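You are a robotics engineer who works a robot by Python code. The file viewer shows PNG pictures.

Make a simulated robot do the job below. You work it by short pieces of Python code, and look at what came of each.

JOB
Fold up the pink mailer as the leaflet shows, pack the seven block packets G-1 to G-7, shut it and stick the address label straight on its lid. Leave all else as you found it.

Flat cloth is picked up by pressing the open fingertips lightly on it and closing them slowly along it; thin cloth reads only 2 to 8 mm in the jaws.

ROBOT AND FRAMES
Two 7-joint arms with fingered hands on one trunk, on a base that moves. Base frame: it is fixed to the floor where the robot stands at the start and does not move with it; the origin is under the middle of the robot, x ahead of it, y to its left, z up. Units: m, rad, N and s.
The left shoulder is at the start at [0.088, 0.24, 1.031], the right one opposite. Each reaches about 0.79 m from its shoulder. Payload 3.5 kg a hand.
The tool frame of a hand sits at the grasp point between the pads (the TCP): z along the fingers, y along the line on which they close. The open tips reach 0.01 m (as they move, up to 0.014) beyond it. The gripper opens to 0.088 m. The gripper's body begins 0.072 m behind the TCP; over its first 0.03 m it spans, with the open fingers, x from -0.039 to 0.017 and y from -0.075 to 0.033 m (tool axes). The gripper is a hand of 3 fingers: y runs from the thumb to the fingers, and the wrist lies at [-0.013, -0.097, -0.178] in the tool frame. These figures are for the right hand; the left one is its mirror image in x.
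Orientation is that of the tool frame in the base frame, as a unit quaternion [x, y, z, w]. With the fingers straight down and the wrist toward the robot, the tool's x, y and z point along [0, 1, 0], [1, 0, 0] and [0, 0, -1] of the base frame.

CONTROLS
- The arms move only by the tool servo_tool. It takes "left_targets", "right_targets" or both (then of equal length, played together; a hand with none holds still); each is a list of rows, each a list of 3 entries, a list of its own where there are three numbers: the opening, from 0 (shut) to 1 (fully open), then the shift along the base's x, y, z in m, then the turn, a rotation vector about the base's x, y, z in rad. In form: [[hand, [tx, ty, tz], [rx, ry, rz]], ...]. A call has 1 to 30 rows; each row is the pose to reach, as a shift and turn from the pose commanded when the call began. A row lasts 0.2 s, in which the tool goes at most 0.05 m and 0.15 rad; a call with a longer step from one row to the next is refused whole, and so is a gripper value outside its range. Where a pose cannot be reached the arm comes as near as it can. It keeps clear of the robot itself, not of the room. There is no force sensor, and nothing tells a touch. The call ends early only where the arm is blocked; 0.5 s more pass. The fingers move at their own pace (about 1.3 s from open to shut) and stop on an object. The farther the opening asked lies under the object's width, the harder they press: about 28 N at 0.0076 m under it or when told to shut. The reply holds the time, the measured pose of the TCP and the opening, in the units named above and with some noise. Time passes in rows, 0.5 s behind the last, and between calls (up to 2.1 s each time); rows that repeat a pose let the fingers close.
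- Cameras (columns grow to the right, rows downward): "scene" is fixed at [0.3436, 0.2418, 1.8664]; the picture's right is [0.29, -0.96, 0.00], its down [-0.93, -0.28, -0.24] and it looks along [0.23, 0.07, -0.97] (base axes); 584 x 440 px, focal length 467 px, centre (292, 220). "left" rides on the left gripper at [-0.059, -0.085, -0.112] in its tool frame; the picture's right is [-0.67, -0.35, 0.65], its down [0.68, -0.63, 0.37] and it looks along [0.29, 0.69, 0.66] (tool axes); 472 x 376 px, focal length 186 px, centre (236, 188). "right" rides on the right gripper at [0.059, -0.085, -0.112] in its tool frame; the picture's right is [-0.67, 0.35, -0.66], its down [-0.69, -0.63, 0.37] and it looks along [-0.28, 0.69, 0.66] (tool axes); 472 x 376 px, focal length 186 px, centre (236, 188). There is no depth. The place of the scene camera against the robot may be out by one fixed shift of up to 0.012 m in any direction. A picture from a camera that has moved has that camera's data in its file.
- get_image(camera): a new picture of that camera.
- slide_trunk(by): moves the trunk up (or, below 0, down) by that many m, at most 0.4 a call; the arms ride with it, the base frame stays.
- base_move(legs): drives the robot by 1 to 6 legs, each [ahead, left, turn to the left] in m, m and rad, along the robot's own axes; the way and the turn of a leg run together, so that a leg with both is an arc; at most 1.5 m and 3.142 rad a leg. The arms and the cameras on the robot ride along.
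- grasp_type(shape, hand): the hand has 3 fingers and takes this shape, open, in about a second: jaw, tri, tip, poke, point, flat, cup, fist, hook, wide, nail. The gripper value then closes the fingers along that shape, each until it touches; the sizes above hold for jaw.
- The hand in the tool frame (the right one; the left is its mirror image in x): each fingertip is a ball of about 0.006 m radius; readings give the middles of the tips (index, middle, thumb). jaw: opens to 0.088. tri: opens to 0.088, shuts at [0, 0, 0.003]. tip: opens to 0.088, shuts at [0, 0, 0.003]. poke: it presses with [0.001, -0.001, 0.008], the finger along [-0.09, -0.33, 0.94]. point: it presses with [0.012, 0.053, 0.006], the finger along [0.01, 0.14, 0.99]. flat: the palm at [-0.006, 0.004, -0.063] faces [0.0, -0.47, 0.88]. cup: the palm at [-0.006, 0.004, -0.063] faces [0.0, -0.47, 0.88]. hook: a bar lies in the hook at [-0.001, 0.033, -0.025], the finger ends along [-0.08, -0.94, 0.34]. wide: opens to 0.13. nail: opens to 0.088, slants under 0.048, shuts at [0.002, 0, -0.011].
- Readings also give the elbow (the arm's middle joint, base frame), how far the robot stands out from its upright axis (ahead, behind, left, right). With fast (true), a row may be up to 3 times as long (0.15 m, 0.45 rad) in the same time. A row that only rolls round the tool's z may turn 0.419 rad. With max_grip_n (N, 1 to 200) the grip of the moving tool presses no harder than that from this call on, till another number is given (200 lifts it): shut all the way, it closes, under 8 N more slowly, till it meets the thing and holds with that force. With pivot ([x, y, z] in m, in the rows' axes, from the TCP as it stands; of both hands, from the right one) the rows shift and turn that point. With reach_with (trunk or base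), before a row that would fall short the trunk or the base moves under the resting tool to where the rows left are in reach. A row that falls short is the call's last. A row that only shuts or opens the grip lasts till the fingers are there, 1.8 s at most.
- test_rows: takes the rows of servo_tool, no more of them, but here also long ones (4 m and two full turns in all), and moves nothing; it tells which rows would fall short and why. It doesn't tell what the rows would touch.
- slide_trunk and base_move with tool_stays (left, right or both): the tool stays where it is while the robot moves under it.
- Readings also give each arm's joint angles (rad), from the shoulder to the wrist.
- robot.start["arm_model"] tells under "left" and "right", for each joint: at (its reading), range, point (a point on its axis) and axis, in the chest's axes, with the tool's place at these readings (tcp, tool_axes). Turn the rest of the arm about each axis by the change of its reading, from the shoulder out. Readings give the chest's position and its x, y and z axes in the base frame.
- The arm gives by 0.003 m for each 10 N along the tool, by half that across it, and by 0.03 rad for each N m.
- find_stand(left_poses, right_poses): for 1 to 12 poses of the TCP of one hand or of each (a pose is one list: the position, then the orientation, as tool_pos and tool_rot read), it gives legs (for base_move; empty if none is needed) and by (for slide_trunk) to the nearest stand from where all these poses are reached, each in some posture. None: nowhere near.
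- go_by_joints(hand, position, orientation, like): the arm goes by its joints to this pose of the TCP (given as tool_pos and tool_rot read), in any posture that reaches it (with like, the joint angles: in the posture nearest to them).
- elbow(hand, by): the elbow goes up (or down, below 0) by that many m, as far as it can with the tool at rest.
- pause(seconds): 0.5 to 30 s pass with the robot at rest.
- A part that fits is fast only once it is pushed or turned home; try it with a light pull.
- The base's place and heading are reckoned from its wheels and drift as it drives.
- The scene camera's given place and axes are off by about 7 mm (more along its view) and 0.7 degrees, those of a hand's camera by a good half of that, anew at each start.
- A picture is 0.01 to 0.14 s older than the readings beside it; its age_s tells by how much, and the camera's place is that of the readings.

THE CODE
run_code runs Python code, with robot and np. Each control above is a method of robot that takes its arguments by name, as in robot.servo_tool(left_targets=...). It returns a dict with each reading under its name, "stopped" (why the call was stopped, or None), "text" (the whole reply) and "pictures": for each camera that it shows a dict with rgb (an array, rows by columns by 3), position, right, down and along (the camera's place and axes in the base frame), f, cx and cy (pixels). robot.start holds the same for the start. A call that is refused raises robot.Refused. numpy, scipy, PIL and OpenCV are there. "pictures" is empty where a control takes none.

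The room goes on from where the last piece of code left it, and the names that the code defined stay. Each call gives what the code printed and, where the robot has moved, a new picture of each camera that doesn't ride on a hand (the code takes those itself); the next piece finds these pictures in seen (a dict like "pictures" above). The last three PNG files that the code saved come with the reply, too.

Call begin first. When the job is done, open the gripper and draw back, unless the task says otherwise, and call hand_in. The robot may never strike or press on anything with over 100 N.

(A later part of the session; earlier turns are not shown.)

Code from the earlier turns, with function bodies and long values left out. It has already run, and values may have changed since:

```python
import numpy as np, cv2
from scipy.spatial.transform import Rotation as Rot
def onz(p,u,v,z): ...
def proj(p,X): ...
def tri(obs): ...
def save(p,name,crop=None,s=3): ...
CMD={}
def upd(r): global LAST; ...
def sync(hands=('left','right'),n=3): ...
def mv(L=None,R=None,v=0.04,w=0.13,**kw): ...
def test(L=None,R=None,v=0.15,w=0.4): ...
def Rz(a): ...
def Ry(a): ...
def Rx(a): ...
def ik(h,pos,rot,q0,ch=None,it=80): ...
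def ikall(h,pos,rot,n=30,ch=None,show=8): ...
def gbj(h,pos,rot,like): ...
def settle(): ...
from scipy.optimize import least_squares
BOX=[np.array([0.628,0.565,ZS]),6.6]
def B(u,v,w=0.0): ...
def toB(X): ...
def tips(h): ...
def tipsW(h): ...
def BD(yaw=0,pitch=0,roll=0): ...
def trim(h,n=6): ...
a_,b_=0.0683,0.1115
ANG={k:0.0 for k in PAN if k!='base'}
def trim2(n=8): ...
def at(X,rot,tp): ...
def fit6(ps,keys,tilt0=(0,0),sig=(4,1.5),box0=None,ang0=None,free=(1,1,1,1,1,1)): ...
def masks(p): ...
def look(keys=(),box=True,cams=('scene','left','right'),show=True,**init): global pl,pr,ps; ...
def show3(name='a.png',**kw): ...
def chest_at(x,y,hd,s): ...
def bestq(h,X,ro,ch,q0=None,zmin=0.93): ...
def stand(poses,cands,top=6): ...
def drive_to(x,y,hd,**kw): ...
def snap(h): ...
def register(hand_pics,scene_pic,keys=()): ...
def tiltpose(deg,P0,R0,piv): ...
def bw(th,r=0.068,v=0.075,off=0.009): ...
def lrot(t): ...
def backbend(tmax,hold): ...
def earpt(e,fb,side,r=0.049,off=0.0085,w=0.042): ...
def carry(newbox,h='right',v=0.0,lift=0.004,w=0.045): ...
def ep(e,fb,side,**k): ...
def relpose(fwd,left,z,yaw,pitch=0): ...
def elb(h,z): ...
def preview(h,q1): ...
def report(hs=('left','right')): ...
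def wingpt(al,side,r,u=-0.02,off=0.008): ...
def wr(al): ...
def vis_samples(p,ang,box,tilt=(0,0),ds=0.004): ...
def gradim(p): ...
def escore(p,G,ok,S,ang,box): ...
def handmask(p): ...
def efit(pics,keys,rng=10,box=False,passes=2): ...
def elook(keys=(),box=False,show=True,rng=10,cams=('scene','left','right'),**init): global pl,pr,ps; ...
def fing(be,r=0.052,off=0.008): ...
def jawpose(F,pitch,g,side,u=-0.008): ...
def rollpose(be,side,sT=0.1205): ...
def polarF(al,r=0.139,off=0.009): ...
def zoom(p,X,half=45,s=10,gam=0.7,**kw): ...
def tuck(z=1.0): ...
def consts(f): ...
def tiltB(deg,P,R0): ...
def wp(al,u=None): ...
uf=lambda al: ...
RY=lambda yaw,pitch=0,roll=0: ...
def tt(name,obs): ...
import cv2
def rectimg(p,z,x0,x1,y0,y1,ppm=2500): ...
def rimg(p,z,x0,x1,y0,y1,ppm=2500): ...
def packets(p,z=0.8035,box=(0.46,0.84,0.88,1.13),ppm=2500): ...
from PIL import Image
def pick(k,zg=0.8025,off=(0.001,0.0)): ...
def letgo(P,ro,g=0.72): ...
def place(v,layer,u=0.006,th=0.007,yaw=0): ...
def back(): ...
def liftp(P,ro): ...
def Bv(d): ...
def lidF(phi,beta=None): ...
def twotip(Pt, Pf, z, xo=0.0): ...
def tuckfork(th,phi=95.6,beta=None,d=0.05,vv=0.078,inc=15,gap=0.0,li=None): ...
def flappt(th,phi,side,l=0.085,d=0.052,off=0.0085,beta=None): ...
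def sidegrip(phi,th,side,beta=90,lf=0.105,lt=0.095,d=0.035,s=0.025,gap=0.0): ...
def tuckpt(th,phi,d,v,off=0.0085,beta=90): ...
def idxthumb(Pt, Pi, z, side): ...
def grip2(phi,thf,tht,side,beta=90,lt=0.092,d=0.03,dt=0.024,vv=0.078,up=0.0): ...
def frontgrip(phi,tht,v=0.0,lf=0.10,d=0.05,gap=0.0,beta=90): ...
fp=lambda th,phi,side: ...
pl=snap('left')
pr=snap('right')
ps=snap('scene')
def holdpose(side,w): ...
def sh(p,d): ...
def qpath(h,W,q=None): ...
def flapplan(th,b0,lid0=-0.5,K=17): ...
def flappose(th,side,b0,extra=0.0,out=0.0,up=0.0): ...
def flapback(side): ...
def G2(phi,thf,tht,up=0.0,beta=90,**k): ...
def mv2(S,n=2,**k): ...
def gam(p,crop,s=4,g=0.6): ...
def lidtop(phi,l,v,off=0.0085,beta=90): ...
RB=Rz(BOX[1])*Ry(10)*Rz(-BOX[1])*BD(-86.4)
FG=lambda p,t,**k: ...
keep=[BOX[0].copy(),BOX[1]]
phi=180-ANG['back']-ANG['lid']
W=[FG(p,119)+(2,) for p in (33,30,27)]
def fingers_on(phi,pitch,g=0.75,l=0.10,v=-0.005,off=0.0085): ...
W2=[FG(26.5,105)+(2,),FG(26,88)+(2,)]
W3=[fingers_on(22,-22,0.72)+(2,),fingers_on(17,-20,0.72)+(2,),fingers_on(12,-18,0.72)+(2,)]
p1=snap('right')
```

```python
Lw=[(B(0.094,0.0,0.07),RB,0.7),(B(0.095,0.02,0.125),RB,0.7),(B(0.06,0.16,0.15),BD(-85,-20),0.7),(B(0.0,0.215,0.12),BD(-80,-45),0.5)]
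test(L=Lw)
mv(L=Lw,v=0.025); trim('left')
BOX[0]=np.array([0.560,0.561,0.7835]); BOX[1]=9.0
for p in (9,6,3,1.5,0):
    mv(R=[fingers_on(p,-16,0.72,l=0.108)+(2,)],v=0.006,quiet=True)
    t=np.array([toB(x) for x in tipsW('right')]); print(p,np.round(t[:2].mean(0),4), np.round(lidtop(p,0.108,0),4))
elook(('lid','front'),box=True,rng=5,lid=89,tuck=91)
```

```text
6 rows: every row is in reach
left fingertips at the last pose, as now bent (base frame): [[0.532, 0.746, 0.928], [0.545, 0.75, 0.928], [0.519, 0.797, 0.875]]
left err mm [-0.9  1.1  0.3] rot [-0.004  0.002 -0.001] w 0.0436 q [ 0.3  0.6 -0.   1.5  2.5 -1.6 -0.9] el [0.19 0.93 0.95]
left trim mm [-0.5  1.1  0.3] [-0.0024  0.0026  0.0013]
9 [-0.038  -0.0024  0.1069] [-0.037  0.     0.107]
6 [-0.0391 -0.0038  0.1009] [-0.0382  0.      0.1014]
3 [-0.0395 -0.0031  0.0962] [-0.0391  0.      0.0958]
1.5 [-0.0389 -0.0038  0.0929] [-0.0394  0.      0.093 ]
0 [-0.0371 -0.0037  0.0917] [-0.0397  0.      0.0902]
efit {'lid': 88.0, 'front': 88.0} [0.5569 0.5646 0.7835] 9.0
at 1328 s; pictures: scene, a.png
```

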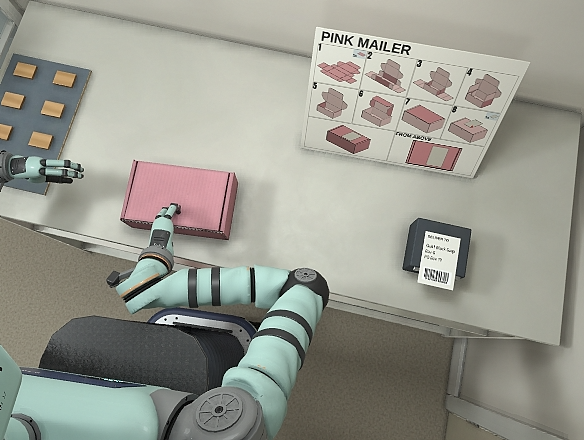

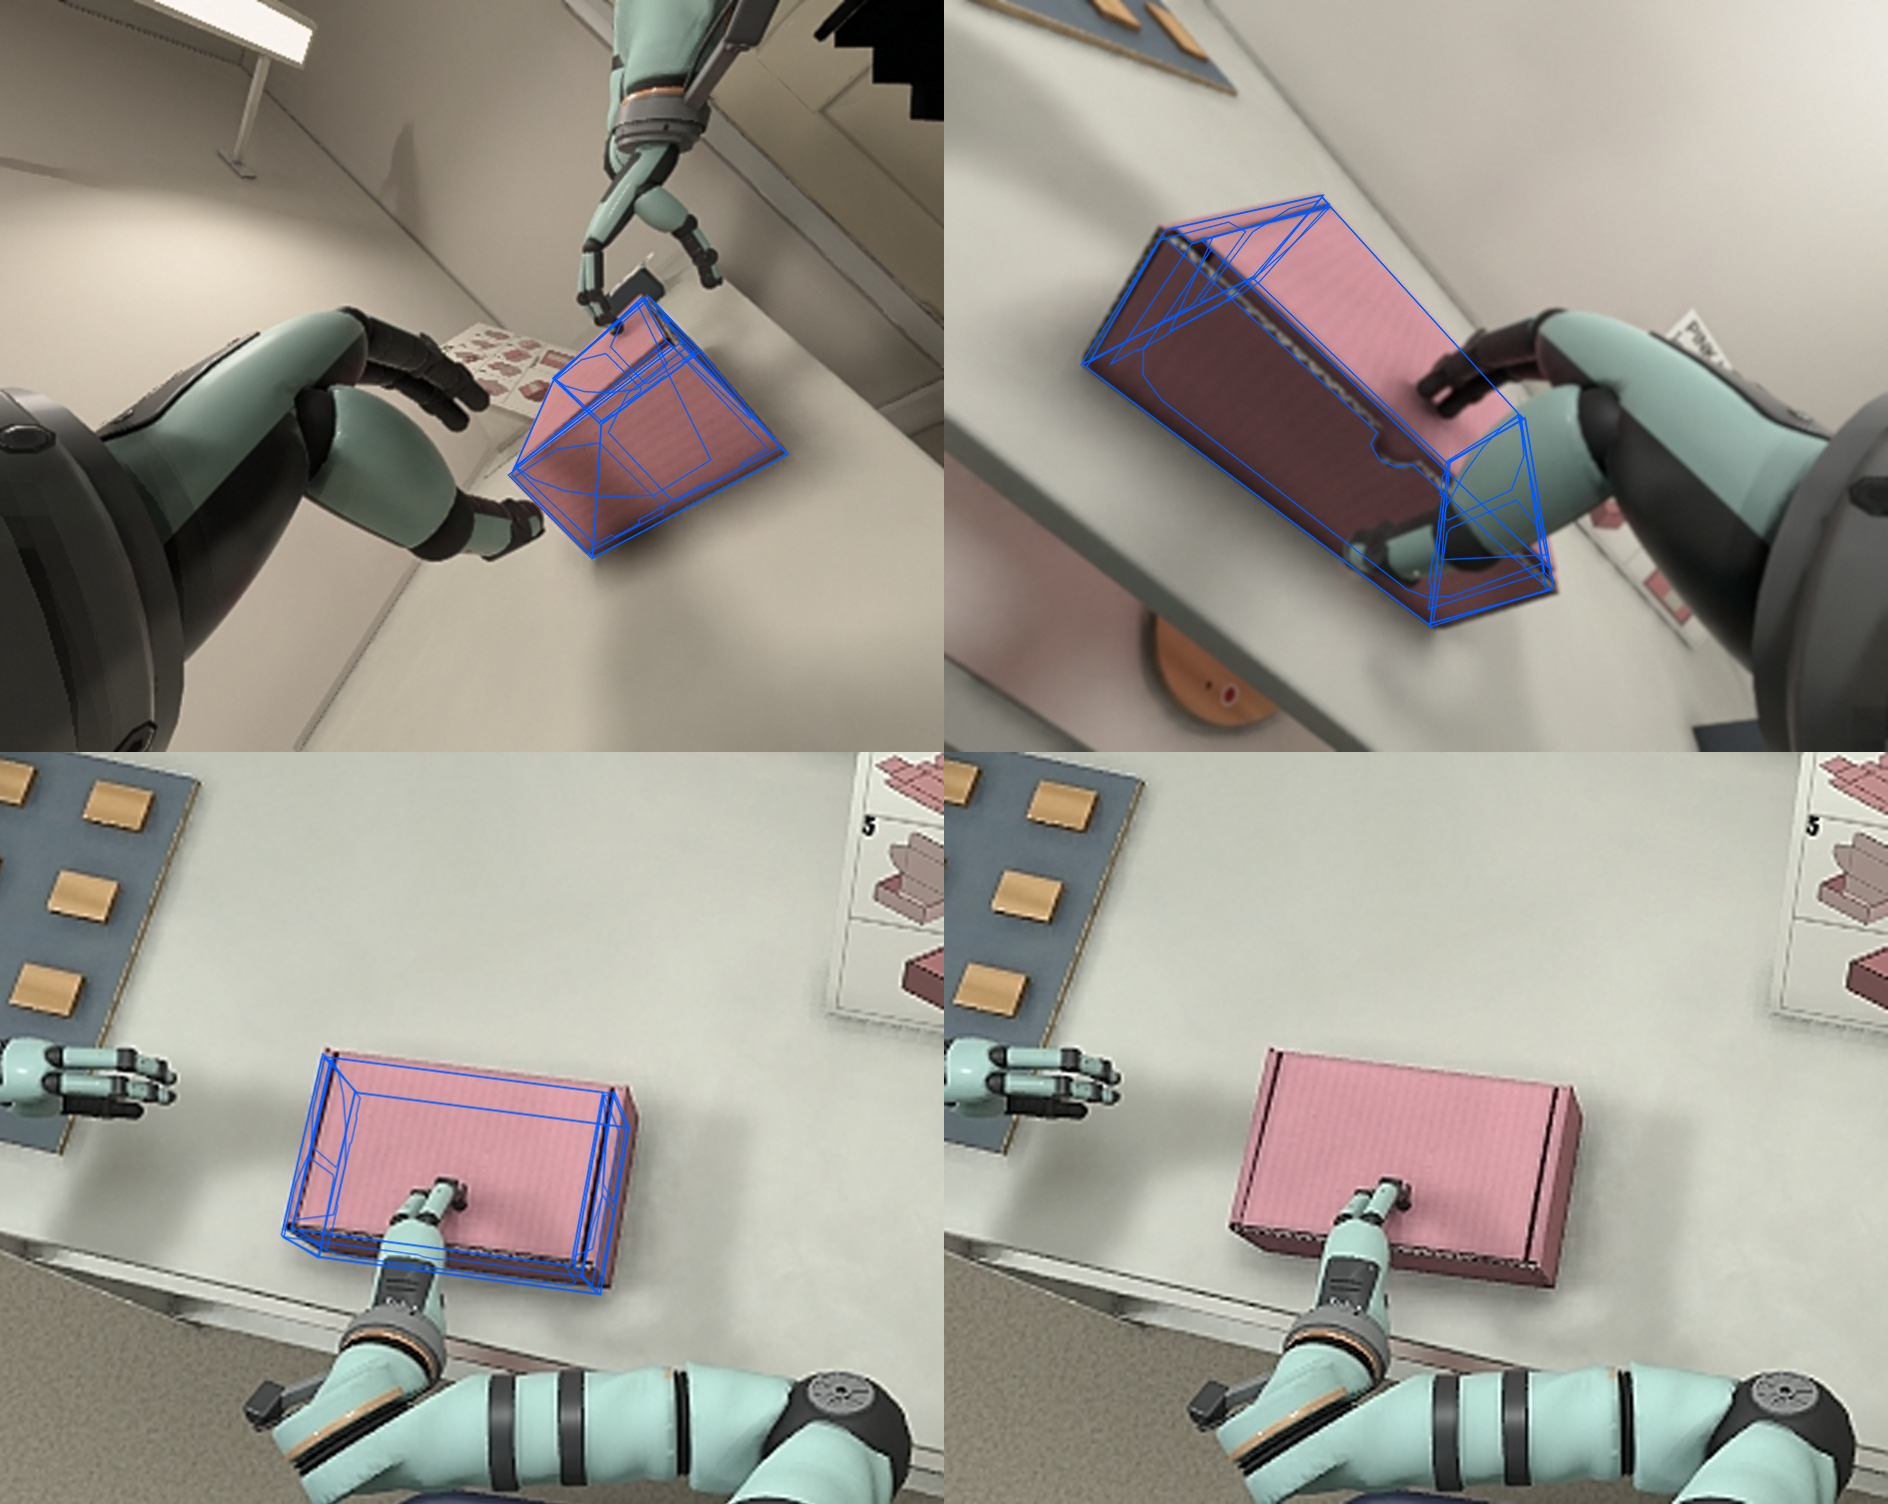

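```python
BOX[0]=np.array([0.560,0.561,0.7835]); BOX[1]=9.0
for p in (-1.2,-2.4,-3.6):
    mv(R=[fingers_on(p,-16,0.72,l=0.108)+(2,)],v=0.006,quiet=True); settle()
    t=np.array([toB(x) for x in tipsW('right')]); print(p,np.round(t[:2].mean(0),4), np.round(lidtop(p,0.108,0),4), np.round((np.array(LAST['right_tool_pos'])-CMD['right'][0])*1000,1), np.round(tips('right')[:2],4).tolist())
pl=snap('left'); pr=snap('right')
Image.fromarray(np.hstack([np.array(gam(pl,(240,120,410,290),5,0.8)),np.array(gam(pr,(90,80,260,250),5,0.7))])).save('a.png')
```

```text
-1.2 [-0.0395 -0.0039  0.0893] [-0.0399  0.      0.0879] [-0.3  1.   1.8] [[0.0049, 0.0384, 0.0033], [-0.009, 0.0377, 0.0039]]
-2.4 [-0.0402 -0.0043  0.0849] [-0.04    0.      0.0857] [-0.2  0.4 -0.5] [[0.0049, 0.0384, 0.0033], [-0.0088, 0.0366, 0.0034]]
-3.6 [-0.0389 -0.0031  0.085 ] [-0.04    0.      0.0834] [0.1 1.7 1. ] [[0.0049, 0.0384, 0.0033], [-0.0087, 0.0385, 0.0022]]
at 1332 s; pictures: scene, a.png
```

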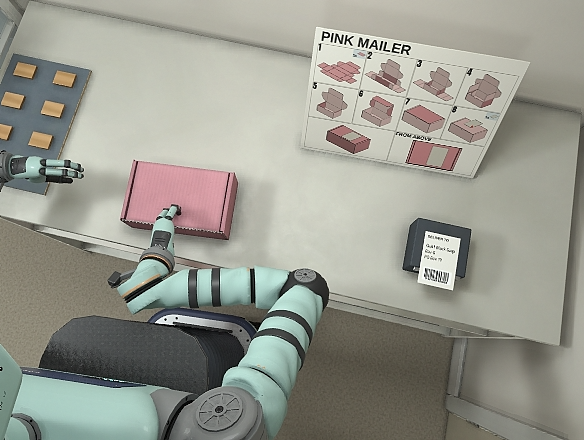

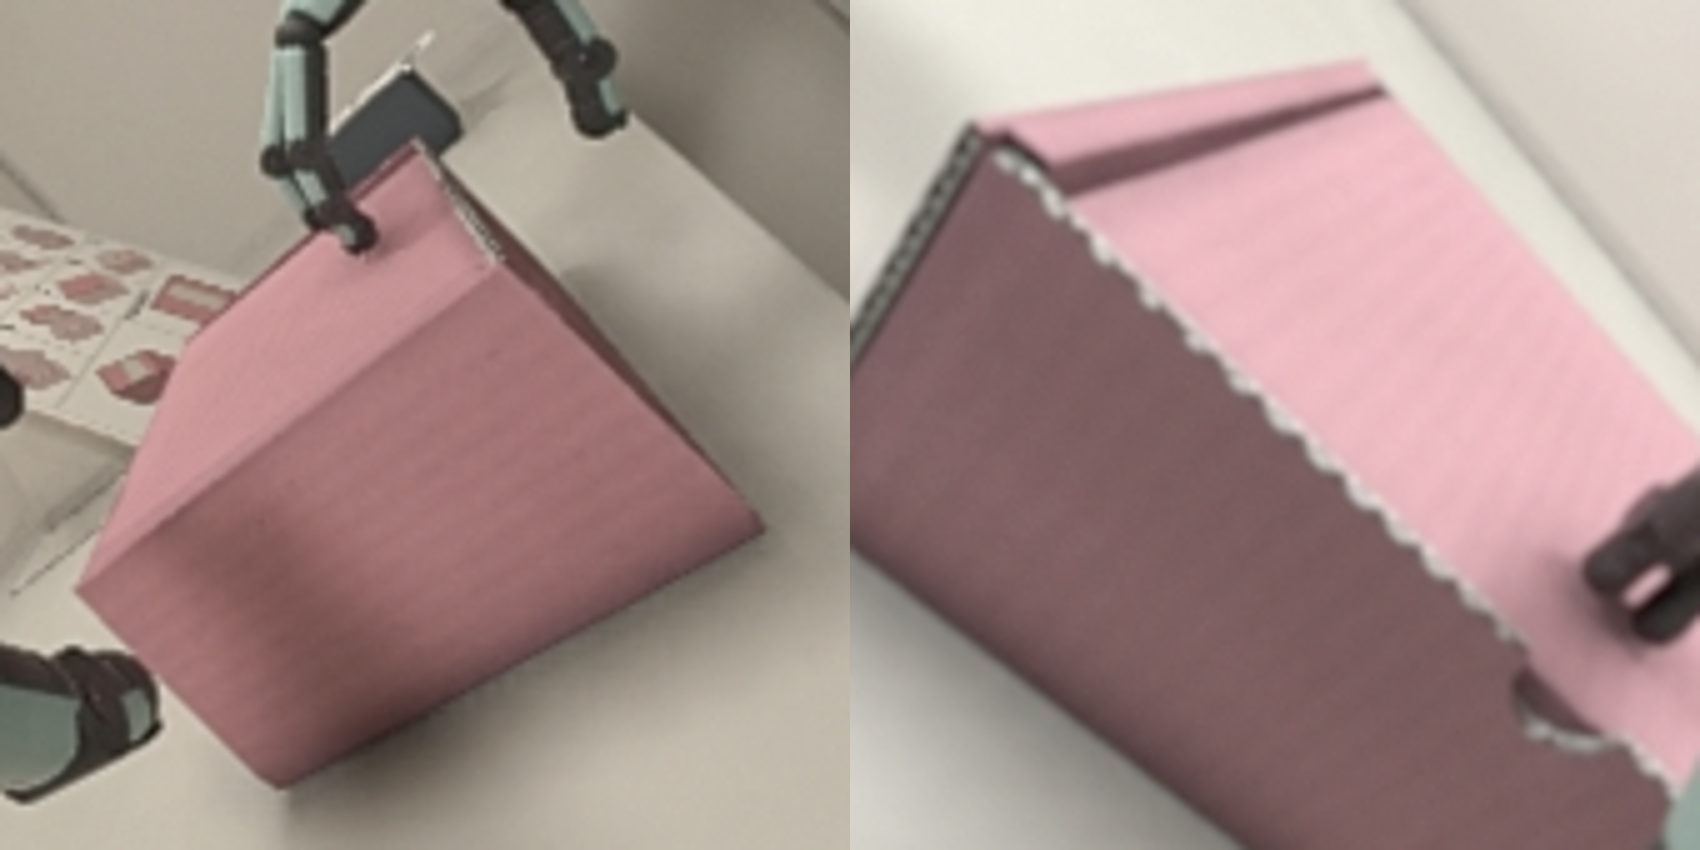

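```python
upd(robot.pause(seconds=30))
mv(R=[fingers_on(-3.6,-16,0.72,l=0.108,off=0.022)+(6,)],quiet=True)
mv(R=[fingers_on(0,-16,0.72,l=0.108,off=0.045)],v=0.02,quiet=True)
settle(); q1=[snap('left'),snap('right')]
upd(robot.pause(seconds=15))
q2=[snap('left'),snap('right')]
Image.fromarray(np.vstack([np.hstack([np.array(gam(q[0],(240,120,410,290),4,0.8)),np.array(gam(q[1],(70,110,300,280),4,0.7))]) for q in (q1,q2)])).save('a.png')
```

```text
at 1380 s; pictures: scene, a.png
```

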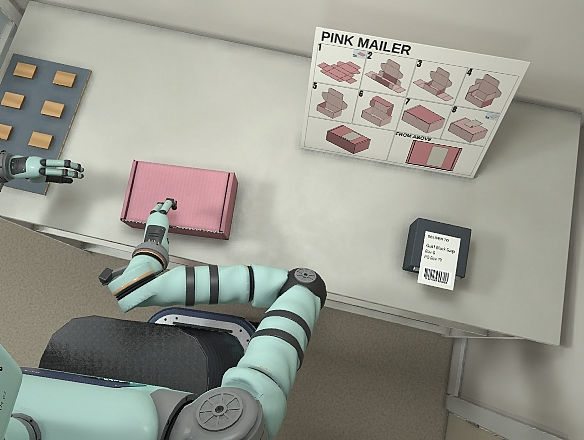

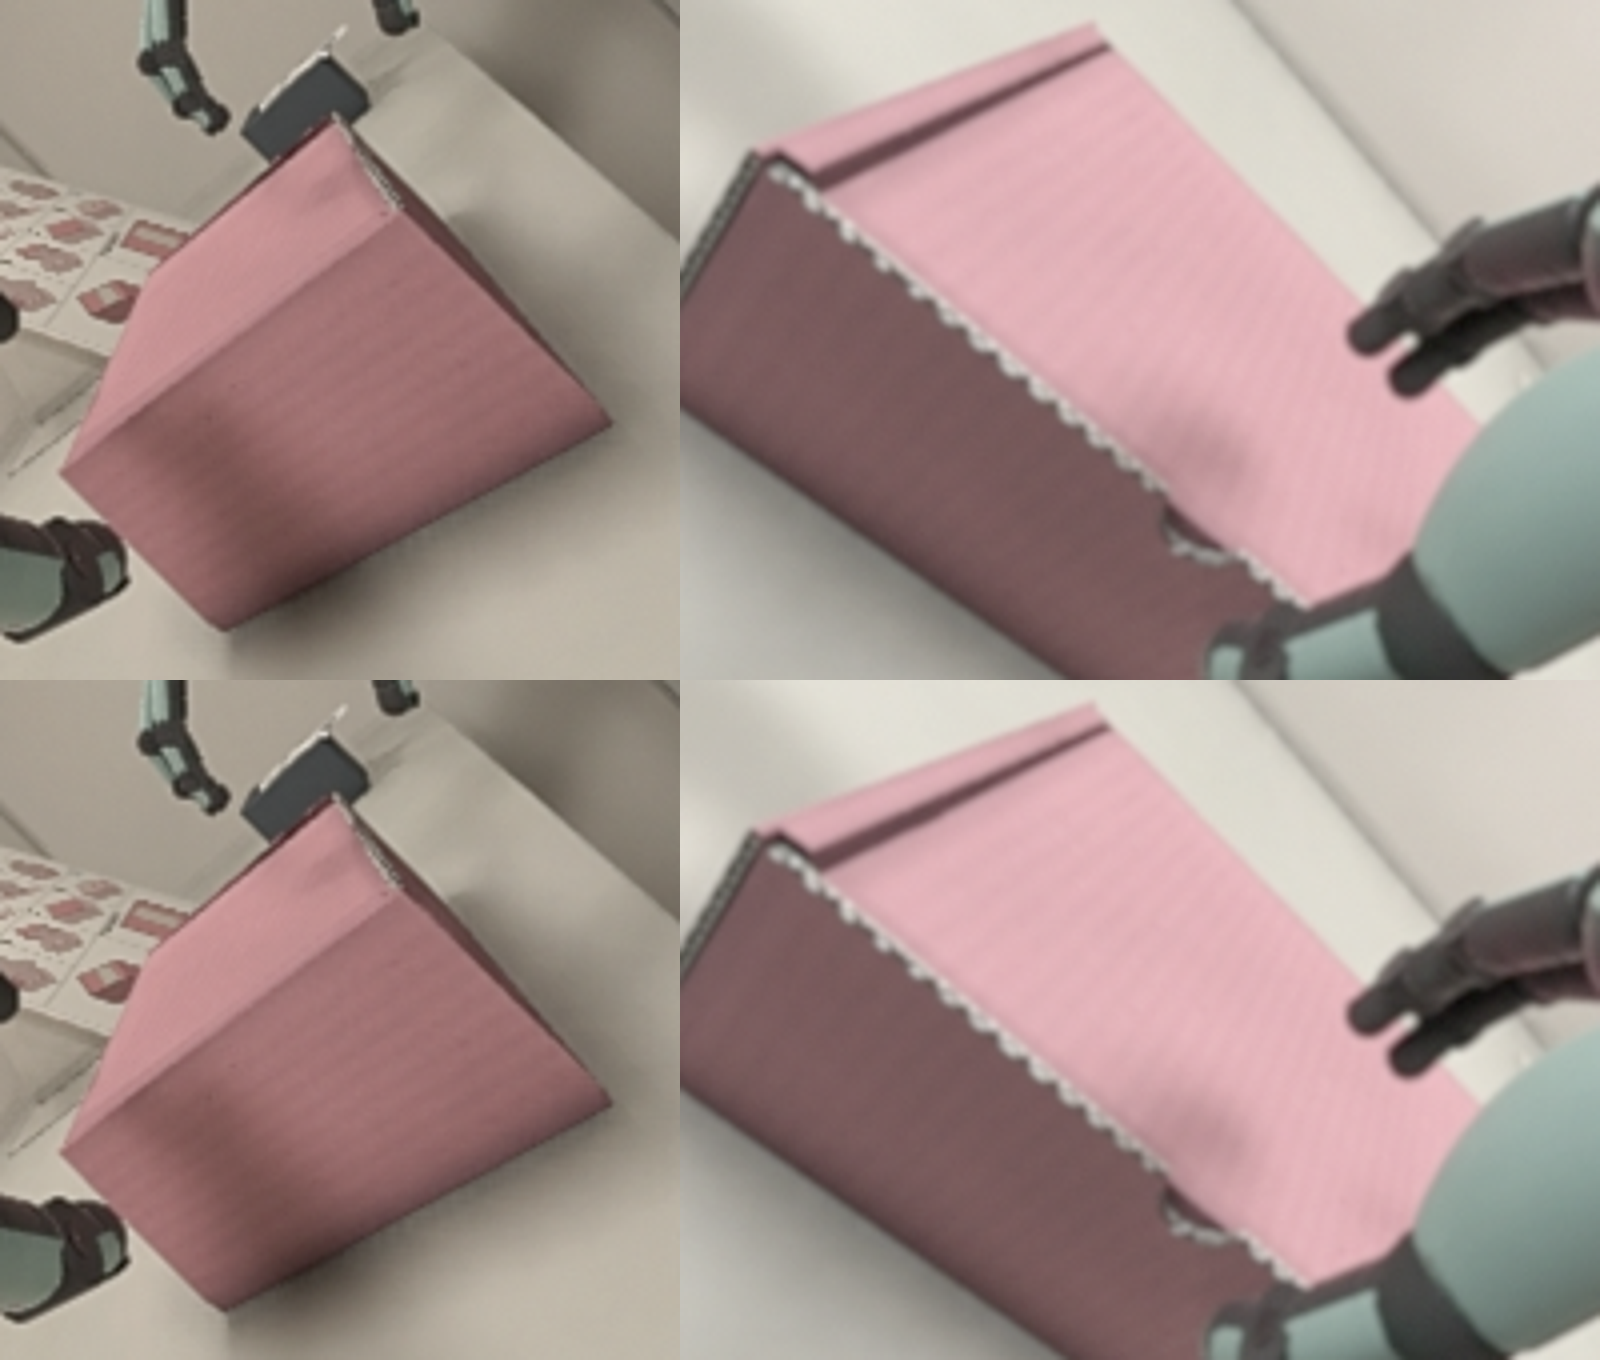

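```python
ANG.update(lid=91,tuck=89,front=89.5)
Rw=[(B(-0.05,-0.10,0.17),BD(10,-10),0.6),(np.array([0.55,0.22,0.95]),RY(-10,-10),0.6),(np.array([0.545,0.075,0.92]),RY(-25,-15),0.6)]
test(R=Rw)
mv(R=Rw,v=0.035); trim('right'); settle()
r1=snap('right'); ps=snap('scene')
save(r1,'a.png',s=2)
save(ps,'b.png',crop=(395,205,485,300),s=10)
save(ps,'c.png',crop=(395,95,510,185),s=10)
```

```text
4 rows: every row is in reach
right fingertips at the last pose, as now bent (base frame): [[0.581, 0.065, 0.927], [0.575, 0.051, 0.927], [0.512, 0.092, 0.908]]
right err mm [-1.  -1.2 -0.8] rot [ 0.004 -0.003  0.006] w 0.0515 q [-0.2  1.9 -0.4  2.2  0.4 -1.1  2.4] el [ 0.25 -0.02  1.26]
right trim mm [-1.2 -1.  -0.5] [ 0.006  -0.0022  0.006 ]
at 1387 s; pictures: scene, a.png, b.png, c.png
```

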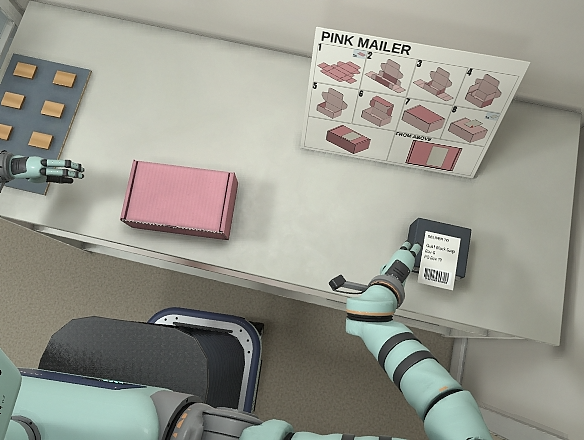

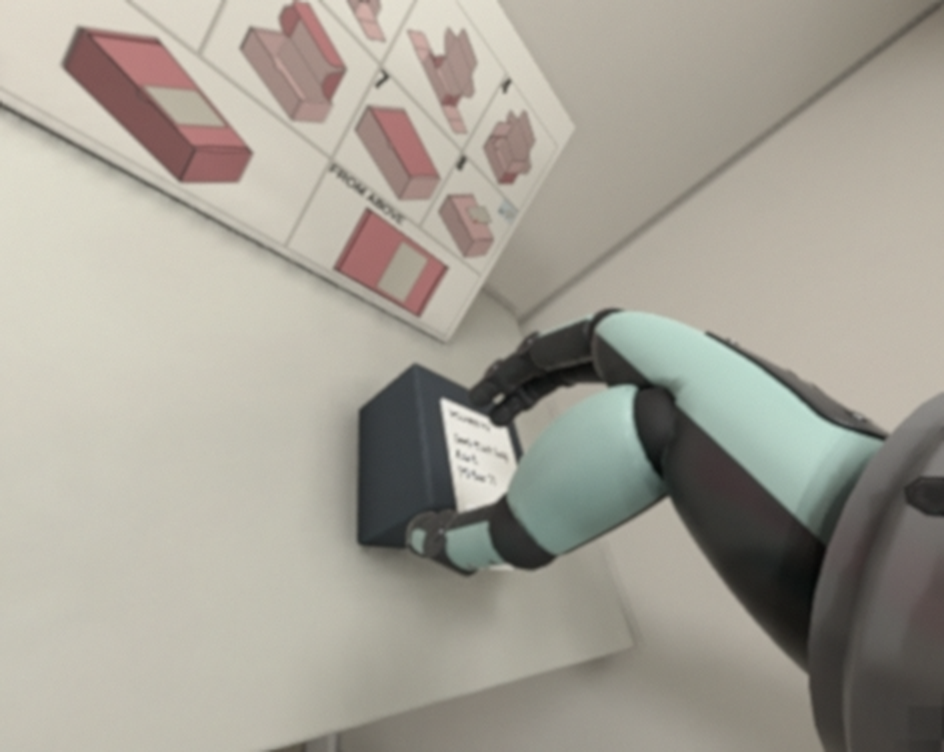

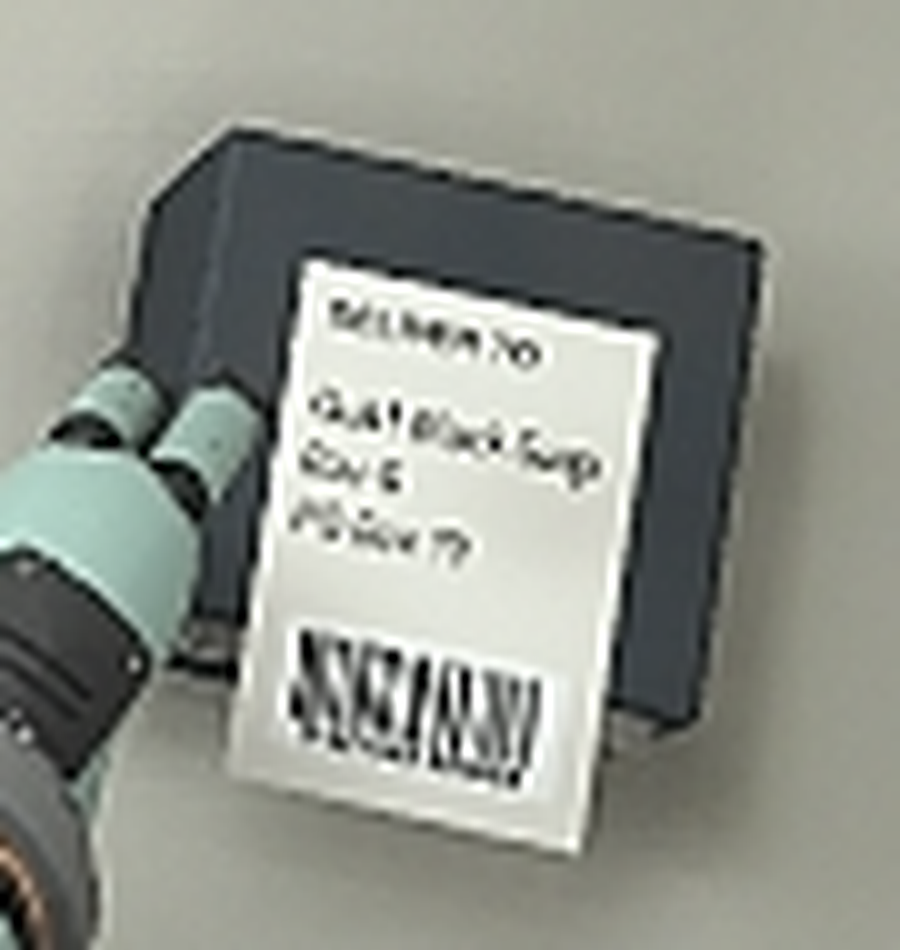

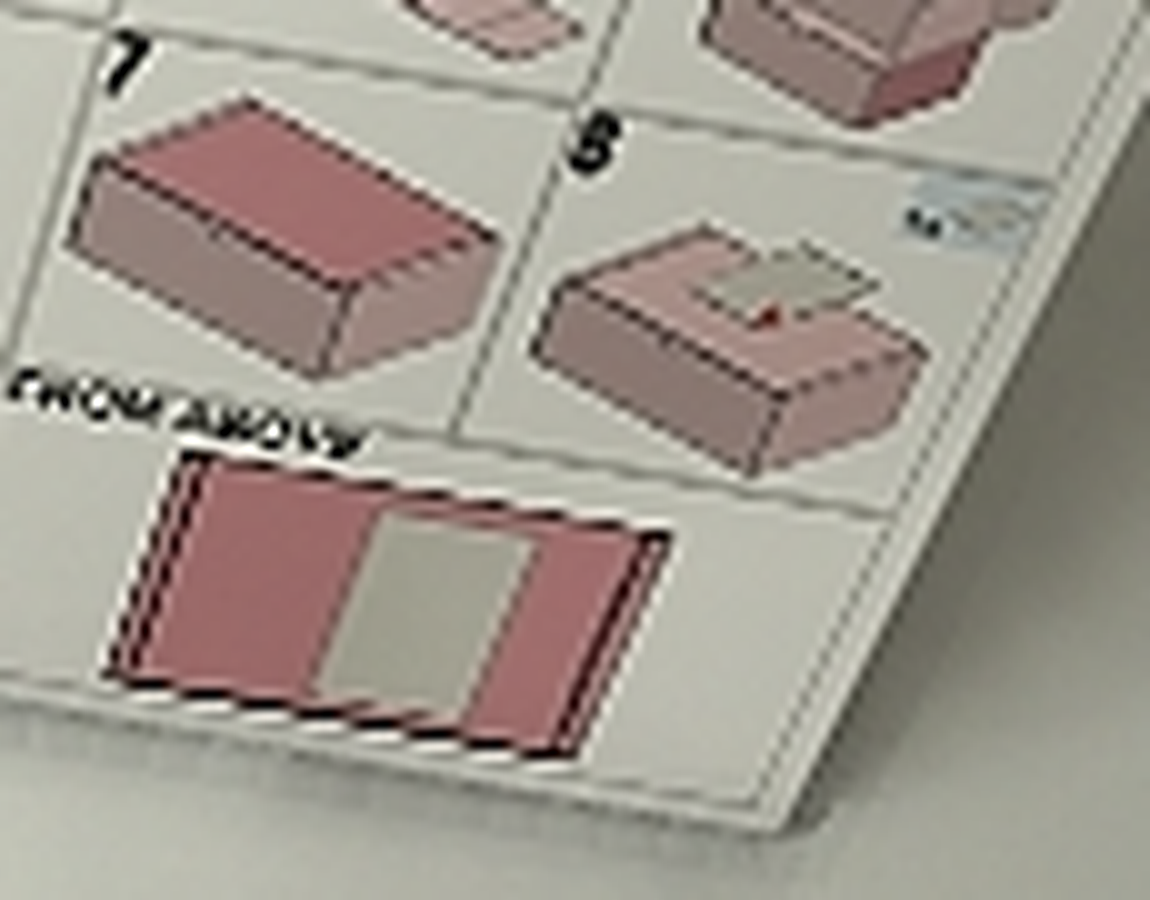

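```python
elb('right',1.02)
for uv in ((425.4,231.0),(460.8,238.5),(453.2,290.7),(417.7,282.5)):
    print(uv,np.round(onz(ps,uv[0],uv[1],0.861),4))
print(tri([(ps,425.4,231.0),(r1,441/2,399/2)]))
def RU(head,down=0):  # thumb on top, fingers pointing along heading, tipped down
    return Rz(head)*Ry(down)*Rot.from_matrix(np.array([[0,0,1],[-1,0,0],[0,-1,0]],float))
print(RU(0).as_matrix().round(2), np.linalg.det(RU(0).as_matrix()))
for psi in (-20,0,20,40):
    print('psi',psi)
    ikall('right',np.array([0.53,-0.02,0.86]),RU(5+psi),n=30,show=4)
    print('  place'); ikall('right',B(-0.05,-0.02,0.107),RU(9+psi,12),n=30,show=4)
```

```text
right elbow [0.1436, 0.0189, 1.0332] [-0.339, 0.941, 0.271, 2.25, 0.691, -1.396, 1.368] None []
(425.4, 231.0) [0.643 0.021 0.861]
(460.8, 238.5) [ 0.6487 -0.0559  0.861 ]
(453.2, 290.7) [ 0.5342 -0.0635  0.861 ]
(417.7, 282.5) [0.5296 0.0118 0.861 ]
(array([0.64213446, 0.01752357, 0.85569353]), [array([0.8, 1.3]), array([-1.2, -1.9])])
[[ 0.  0.  1.]
 [-1.  0.  0.]
 [ 0. -1.  0.]] 1.0
psi -20
 margin 0.58 [-0.56  1.42 -0.19  1.93 -0.14 -0.65 -1.07] elbow [ 0.16 -0.03  1.15]
 margin 0.58 [-0.51  0.77  0.29  1.93  0.56 -0.69 -2.38] elbow [0.08 0.05 1.01]
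 margin 0.58 [-0.48  1.54 -0.35  1.93 -0.23 -0.7  -0.83] elbow [ 0.19 -0.03  1.18]
 margin 0.54 [ 0.38  1.75 -1.44  1.97  2.31  0.89  2.34] elbow [ 0.26 -0.02  1.22]
  place
 margin 0.45 [ 1.93  0.1  -2.11  1.9   1.5  -1.56  0.07] elbow [0.46 0.43 1.25]
 margin 0.32 [ 1.94  0.09 -2.12  1.9  -2.54  1.54  2.31] elbow [0.46 0.43 1.25]
 margin 0.28 [ 0.56  0.09 -1.02  1.9   0.76 -2.58 -0.73] elbow [0.33 0.31 0.93]
 margin 0.27 [ 0.58  0.1  -1.03  1.9   0.78 -2.59 -0.7 ] elbow [0.34 0.3  0.93]
psi 0
 margin 0.52 [-0.63  1.49 -0.17  1.76 -1.28 -0.25 -0.29] elbow [ 0.16 -0.03  1.17]
 margin 0.49 [-0.66  1.32 -0.    1.76 -0.91 -0.06 -0.91] elbow [ 0.13 -0.03  1.14]
 margin 0.49 [-0.66  1.33 -0.    1.76  2.19  0.06  2.23] elbow [ 0.13 -0.03  1.14]
 margin 0.48 [-0.66  1.26  0.05  1.76  0.65 -0.05 -2.52] elbow [ 0.12 -0.02  1.13]
  place
 margin 0.43 [ 0.37  0.15 -0.92  2.08  2.1   2.13  0.21] elbow [0.29 0.27 0.91]
 margin 0.43 [ 0.42  0.19 -0.95  2.08  2.13  2.16  0.25] elbow [0.3  0.26 0.91]
 margin 0.43 [ 0.6   0.31 -1.09  2.09  2.25  2.23  0.45] elbow [0.36 0.25 0.94]
 margin 0.42 [ 0.66  0.34 -1.15  2.09  0.76 -2.24 -1.01] elbow [0.37 0.24 0.95]
psi 20
 margin 0.71 [-0.22  0.53  0.79  1.53 -2.15  1.46 -1.56] elbow [0.14 0.09 0.95]
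 margin 0.67 [-0.48  0.92  0.38  1.52  2.17 -0.87  2.16] elbow [0.11 0.02 1.04]
 margin 0.63 [-0.52  1.02  0.29  1.51 -1.22  0.75 -1.48] elbow [0.11 0.   1.07]
 margin 0.57 [-0.51  1.54 -0.32  1.52  0.29  0.54 -2.43] elbow [ 0.19 -0.03  1.18]
  place
 margin 0.32 [ 0.32  0.31 -0.84  2.19  0.53 -1.83 -1.9 ] elbow [0.28 0.22 0.91]
 margin 0.30 [ 1.28  0.64 -1.72  2.21  0.78 -1.64 -0.89] elbow [0.48 0.22 1.11]
 margin 0.30 [ 1.05  0.65 -1.5   2.21  0.76 -1.72 -1.09] elbow [0.46 0.2  1.06]
 margin 0.30 [-0.01 -0.11 -0.58  2.17  2.37  1.72 -0.43] elbow [0.17 0.32 0.89]
psi 40
 margin 0.86 [-0.29  1.01  0.32  1.19 -1.43  1.36 -1.97] elbow [0.16 0.01 1.04]
 margin 0.83 [-0.14  0.75  0.69  1.21 -2.04  1.73 -2.03] elbow [0.18 0.05 0.98]
 margin 0.67 [-0.09  0.69  0.78  1.21 -2.19  1.84 -2.08] elbow [0.19 0.06 0.97]
 margin 0.61 [-0.22  1.5  -0.52  1.2  -0.27  1.03 -2.4 ] elbow [ 0.21 -0.03  1.15]
  place
 margin 0.29 [ 1.76  0.6  -2.24  2.22  0.36 -1.05 -0.75] elbow [0.5  0.27 1.24]
 margin 0.28 [ 0.72  0.75 -1.15  2.23  0.73 -1.37 -1.9 ] elbow [0.4  0.14 1.01]
 margin 0.05 [-0.01 -0.12 -0.38  2.19  0.66 -1.78 -2.95] elbow [0.17 0.32 0.89]
 margin 0.02 [ 2.05  0.27 -2.55  2.21  0.18 -1.06 -0.14] elbow [0.47 0.38 1.3 ]
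at 1388 s; pictures: scene
```

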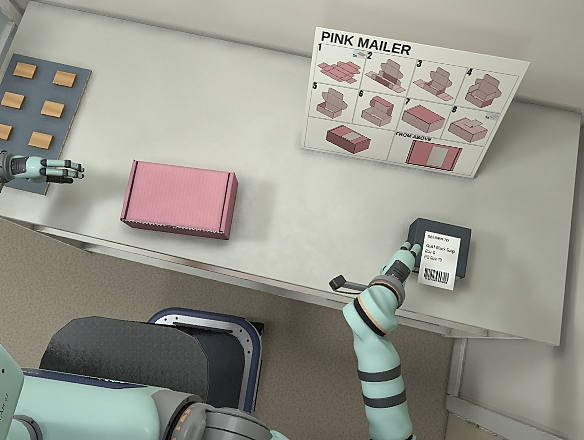

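```python
mv(R=[(np.array([0.52,0.03,0.99]),RY(-25,-35),0.3)],v=0.03)
RL_=RU(-12); Ppre=np.array([0.50,-0.015,0.95])
q1=ik('right',Ppre,RL_,np.array([-0.5,0.8,0.29,1.95,0.56,-0.7,-2.38]))[0]; print(np.round(q1,2))
preview('right',q1)
```

```text
right err mm [0.8 1.8 1.1] rot [-0.008  0.004 -0.006] w 0.0272 q [-0.6  0.8  0.5  2.4  0.3 -1.1  1.3] el [0.07 0.03 1.03]
[-0.77  0.92  0.51  2.18  0.78 -0.75 -2.31]
tcp [[0.52, 0.03, 0.99], [0.51, 0.01, 0.97], [0.5, -0.0, 0.96], [0.49, -0.02, 0.96], [0.49, -0.02, 0.95], [0.5, -0.02, 0.95], [0.5, -0.02, 0.95]]
elbow [[0.07, 0.03, 1.03], [0.07, 0.03, 1.04], [0.06, 0.03, 1.05], [0.06, 0.02, 1.06], [0.05, 0.02, 1.07], [0.05, 0.02, 1.08], [0.04, 0.02, 1.09]]
at 1390 s; pictures: scene
```

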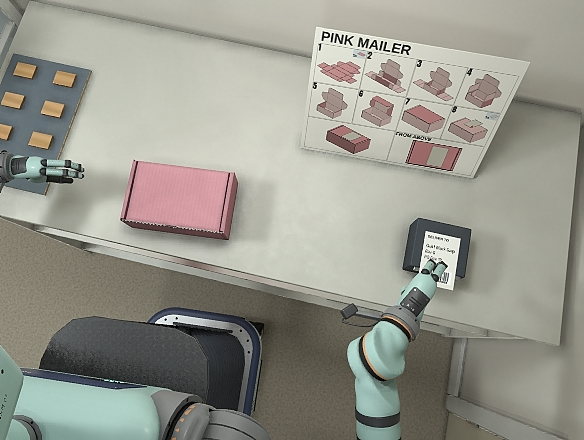

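```python
gbj('right',Ppre,RL_,q1)
sync(('right',)); mv(R=[(Ppre,RL_,0.3)]); trim('right'); settle()
r2=snap('right')
mv(R=[(np.array([0.485,-0.015,0.885]),RL_,0.3)],v=0.02); trim('right'); settle()
r3=snap('right'); ps=snap('scene')
save(r2,'a.png',s=2); save(r3,'b.png',s=2)
```

```text
right err mm [-0.6 -1.2 -0.2] rot [ 0.001 -0.001  0.006] w 0.0279 q [-0.8  1.   0.5  2.2  0.7 -0.7 -2.2] el [0.05 0.01 1.11]
[-0.82, 0.977, 0.503, 2.176, 0.733, -0.693, -2.248] [0.0484, 0.0097, 1.1081]
right err mm [-0.2  0.3  1.1] rot [ 0.004 -0.    -0.007] w 0.0279 q [-0.8  1.   0.5  2.2  0.7 -0.7 -2.2] el [0.05 0.01 1.1 ]
right trim mm [-0.3  0.1  0.9] [ 0.0036  0.0008 -0.0065]
right err mm [-1.9  1.3 -0.6] rot [-0.006 -0.001  0.003] w 0.0279 q [-0.7  0.8  0.3  2.1  0.6 -0.6 -2.4] el [0.04 0.04 1.06]
right trim mm [-1.8  1.2 -0.4] [-0.0078 -0.0005  0.0014]
at 1404 s; pictures: scene, a.png, b.png
```

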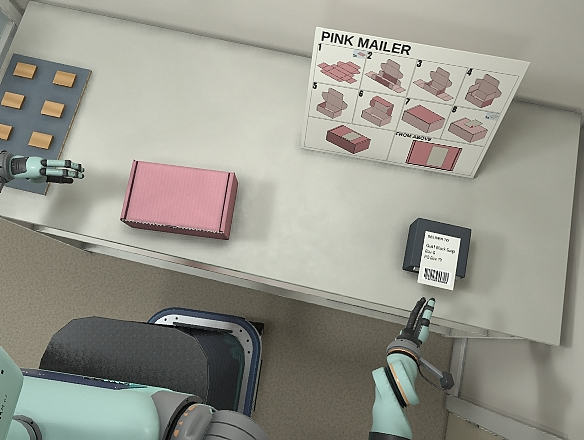

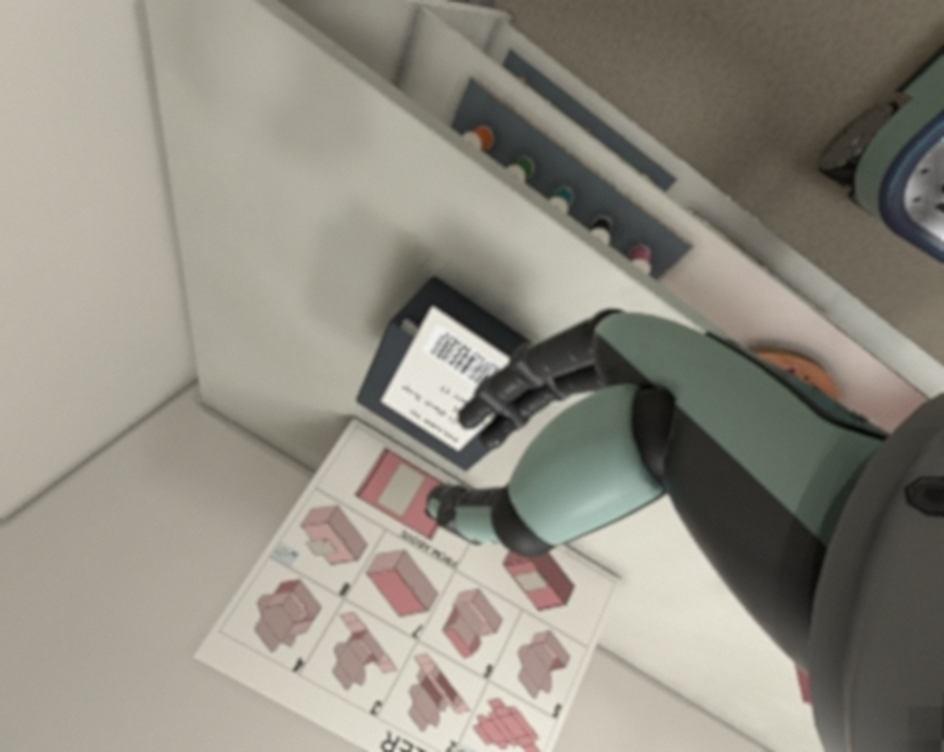

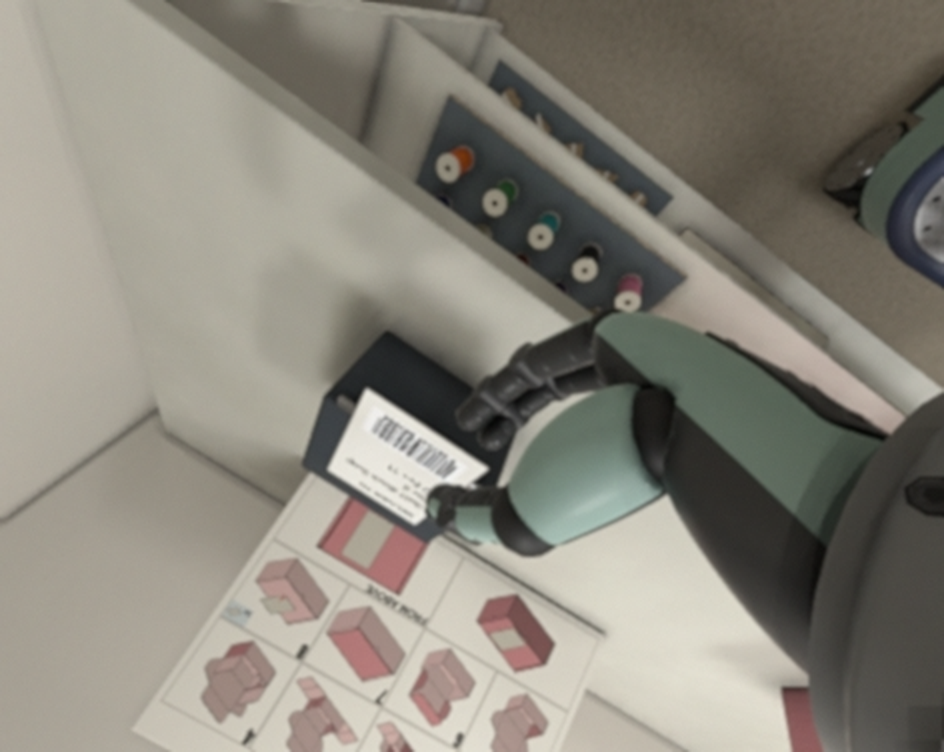

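```python
for nm,obs in (('near-right',[(r2,433,307,2),(r3,366,389,2)]),('far-right',[(r2,382,405,2),(r3,327,470,2)]),('far-left',[(r2,457,449,2),(r3,416,525,2),(r1,441,399,2)])):
    tt(nm,obs)
for nm,obs in (('near-right',[(r2,433,307,2),(r3,366,389,2),(ps,453.2,290.7,1)]),('far-right',[(r2,382,405,2),(r3,327,470,2),(ps,460.8,238.5,1)]),('far-left',[(r2,457,449,2),(r3,416,525,2),(r1,441,399,2),(ps,425.4,231,1)]),('near-left',[(r3,488,468,2),(ps,417.7,282.5,1)])):
    tt(nm+'+s',obs)
ims=[rimg(p,0.859,0.50,0.70,-0.12,0.06,3000) for p in (r1,r2,r3,ps)]
Image.fromarray(np.hstack(ims)).save('a.png')
save(r3,'b.png',crop=(140,155,270,280),s=8)
```

```text
near-right [ 0.5305 -0.0624  0.8545] 0.4
far-right [ 0.657  -0.0541  0.8508] 0.8
far-left [0.6347 0.02   0.8586] 1.3
near-right+s [ 0.535  -0.0639  0.8513] 1.8
far-right+s [ 0.6502 -0.0552  0.8547] 1.2
far-left+s [0.6401 0.0201 0.8565] 2.0
near-left+s [0.5293 0.0128 0.853 ] 2.9
at 1404 s; pictures: b.png
```

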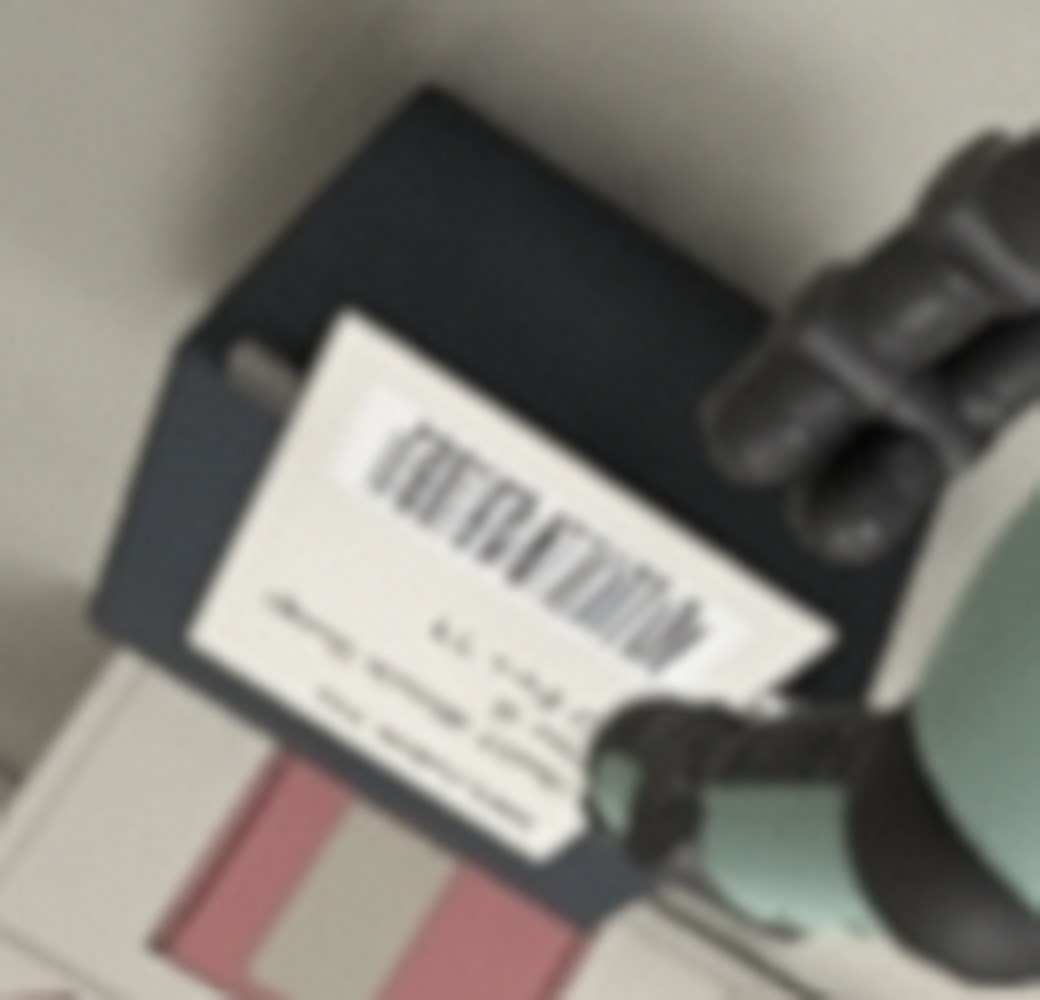

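```python
views=[r2,r3]
for P_ in ((0.51,0.035,0.885),(0.56,0.03,0.93),(0.50,-0.025,0.86)):
    mv(R=[(np.array([0.505,0.01,0.92]),RL_,0.3),(np.array(P_),RL_,0.3)] if P_[2]<0.87 else [(np.array(P_),RL_,0.3)],v=0.02,quiet=True); trim('right'); settle(); views.append(snap('right'))
def labelcorners(x): # x: cx,cy,cz,yaw,pitch,roll,L,W
    Rm=Rz(x[3])*Ry(x[4])*Rx(x[5]); return np.array([x[:3]+Rm.apply([a*x[6]/2,b*x[7]/2,0]) for a,b in ((-1,-1),(1,-1),(1,1),(-1,1))])
def edgepts(p,C,rng=5,n=14,pol=1):
    from scipy.ndimage import map_coordinates
    g=p['rgb'].astype(float).mean(-1); out=[]; c=np.mean([proj(p,X) for X in C],0)
    for i in range(4):
        A,Bq=C[i],C[(i+1)%4]; a,b=proj(p,A),proj(p,Bq); d=(b-a)/np.linalg.norm(b-a); nr=np.array([d[1],-d[0]])
        if nr@((a+b)/2-c)<0: nr=-nr
        for t in np.linspace(0.08,0.92,n):
            q=proj(p,A+t*(Bq-A)); s=np.arange(-rng,rng+.01,0.25)
            pr_f=map_coordinates(g,[q[1]+s*nr[1]-.5,q[0]+s*nr[0]-.5],order=1,mode='nearest'); gr=-np.convolve(np.gradient(pr_f),np.ones(5)/5,'same')
            k=int(np.argmax(gr[3:-3]))+3
            if gr[k]>2.0 and pr_f[max(k-8,0)]>185:
                lo,hi=max(k-5,0),min(k+6,len(s)); w=np.clip(gr[lo:hi]-0.5*gr[k],0,None); out.append((i,q+nr*(w@s[lo:hi])/w.sum()))
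    return out
def fitlabel(pics,x0,free,rng=4,it=4,show=None):
    x=np.array(x0,float); free=np.array(free,bool)
    for k in range(it):
        E=[edgepts(p,labelcorners(x),rng if k<2 else 3) for p in pics]
        def res(y):
            z=x.copy(); z[free]=y; C=labelcorners(z); r=[]
            for p,e in zip(pics,E):
                c=[proj(p,X) for X in C]
                for i,q in e:
                    a,b=c[i],c[(i+1)%4]; d=(b-a)/np.linalg.norm(b-a); r.append(d[0]*(q-a)[1]-d[1]*(q-a)[0])
            return np.array(r)
        o=least_squares(res,x[free],loss='soft_l1',f_scale=0.4,x_scale=np.array([1e-3]*3+[1]*3+[1e-3]*2)[free]); x[free]=o.x
    print('label',np.round(x,4),'n',[len(e) for e in E],'rms',round(float(np.sqrt(np.mean(o.fun**2))),2))
    return x
def drawlabel(p,x,s=2,extra=()):
    im=cv2.resize(np.ascontiguousarray(p['rgb']),None,fx=s,fy=s,interpolation=cv2.INTER_CUBIC)
    cv2.polylines(im,[np.array([proj(p,X)*s for X in labelcorners(x)]).round().astype('i4')],True,(255,0,0),1)
    for X in extra: cv2.circle(im,tuple(int(round(t)) for t in proj(p,X)*s),3,(0,255,0),-1)
    return im
x0=[0.589,-0.022,0.855,4.3,0,0,0.115,0.076]
xl=fitlabel(views,x0,[1,1,1,1,0,0,1,1]); xl=fitlabel(views,xl,[1]*8)
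print(np.round(labelcorners(xl),4))
ims=[drawlabel(p,xl,2,tipsW('right') if p is views[-1] else ())[250:650,250:700] for p in views[1:]]
Image.fromarray(np.vstack([np.hstack(ims[:2]),np.hstack(ims[2:])])).resize((1800,1600),Image.BICUBIC).save('a.png')
```

```text
right trim mm [1.9 0.4 0.1] [0.0009 0.0026 0.0021]
right trim mm [ 1.3 -0.3  0.1] [0.0013 0.0032 0.0017]
right trim mm [-1.1 -0.5 -0.7] [ 0.0039 -0.0041 -0.006 ]
label [ 0.581  -0.0209  0.8574  3.8928  0.      0.      0.1159  0.0765] n [44, 47, 56, 45, 45] rms 0.47
label [ 0.5809 -0.021   0.8573  3.9882 -0.8608 -0.081   0.1137  0.0764] n [44, 49, 56, 45, 45] rms 0.46
[[ 0.5268 -0.0631  0.8565]
 [ 0.6402 -0.0552  0.8582]
 [ 0.6349  0.0211  0.8581]
 [ 0.5215  0.0132  0.8564]]
at 1419 s; pictures: scene, a.png
```

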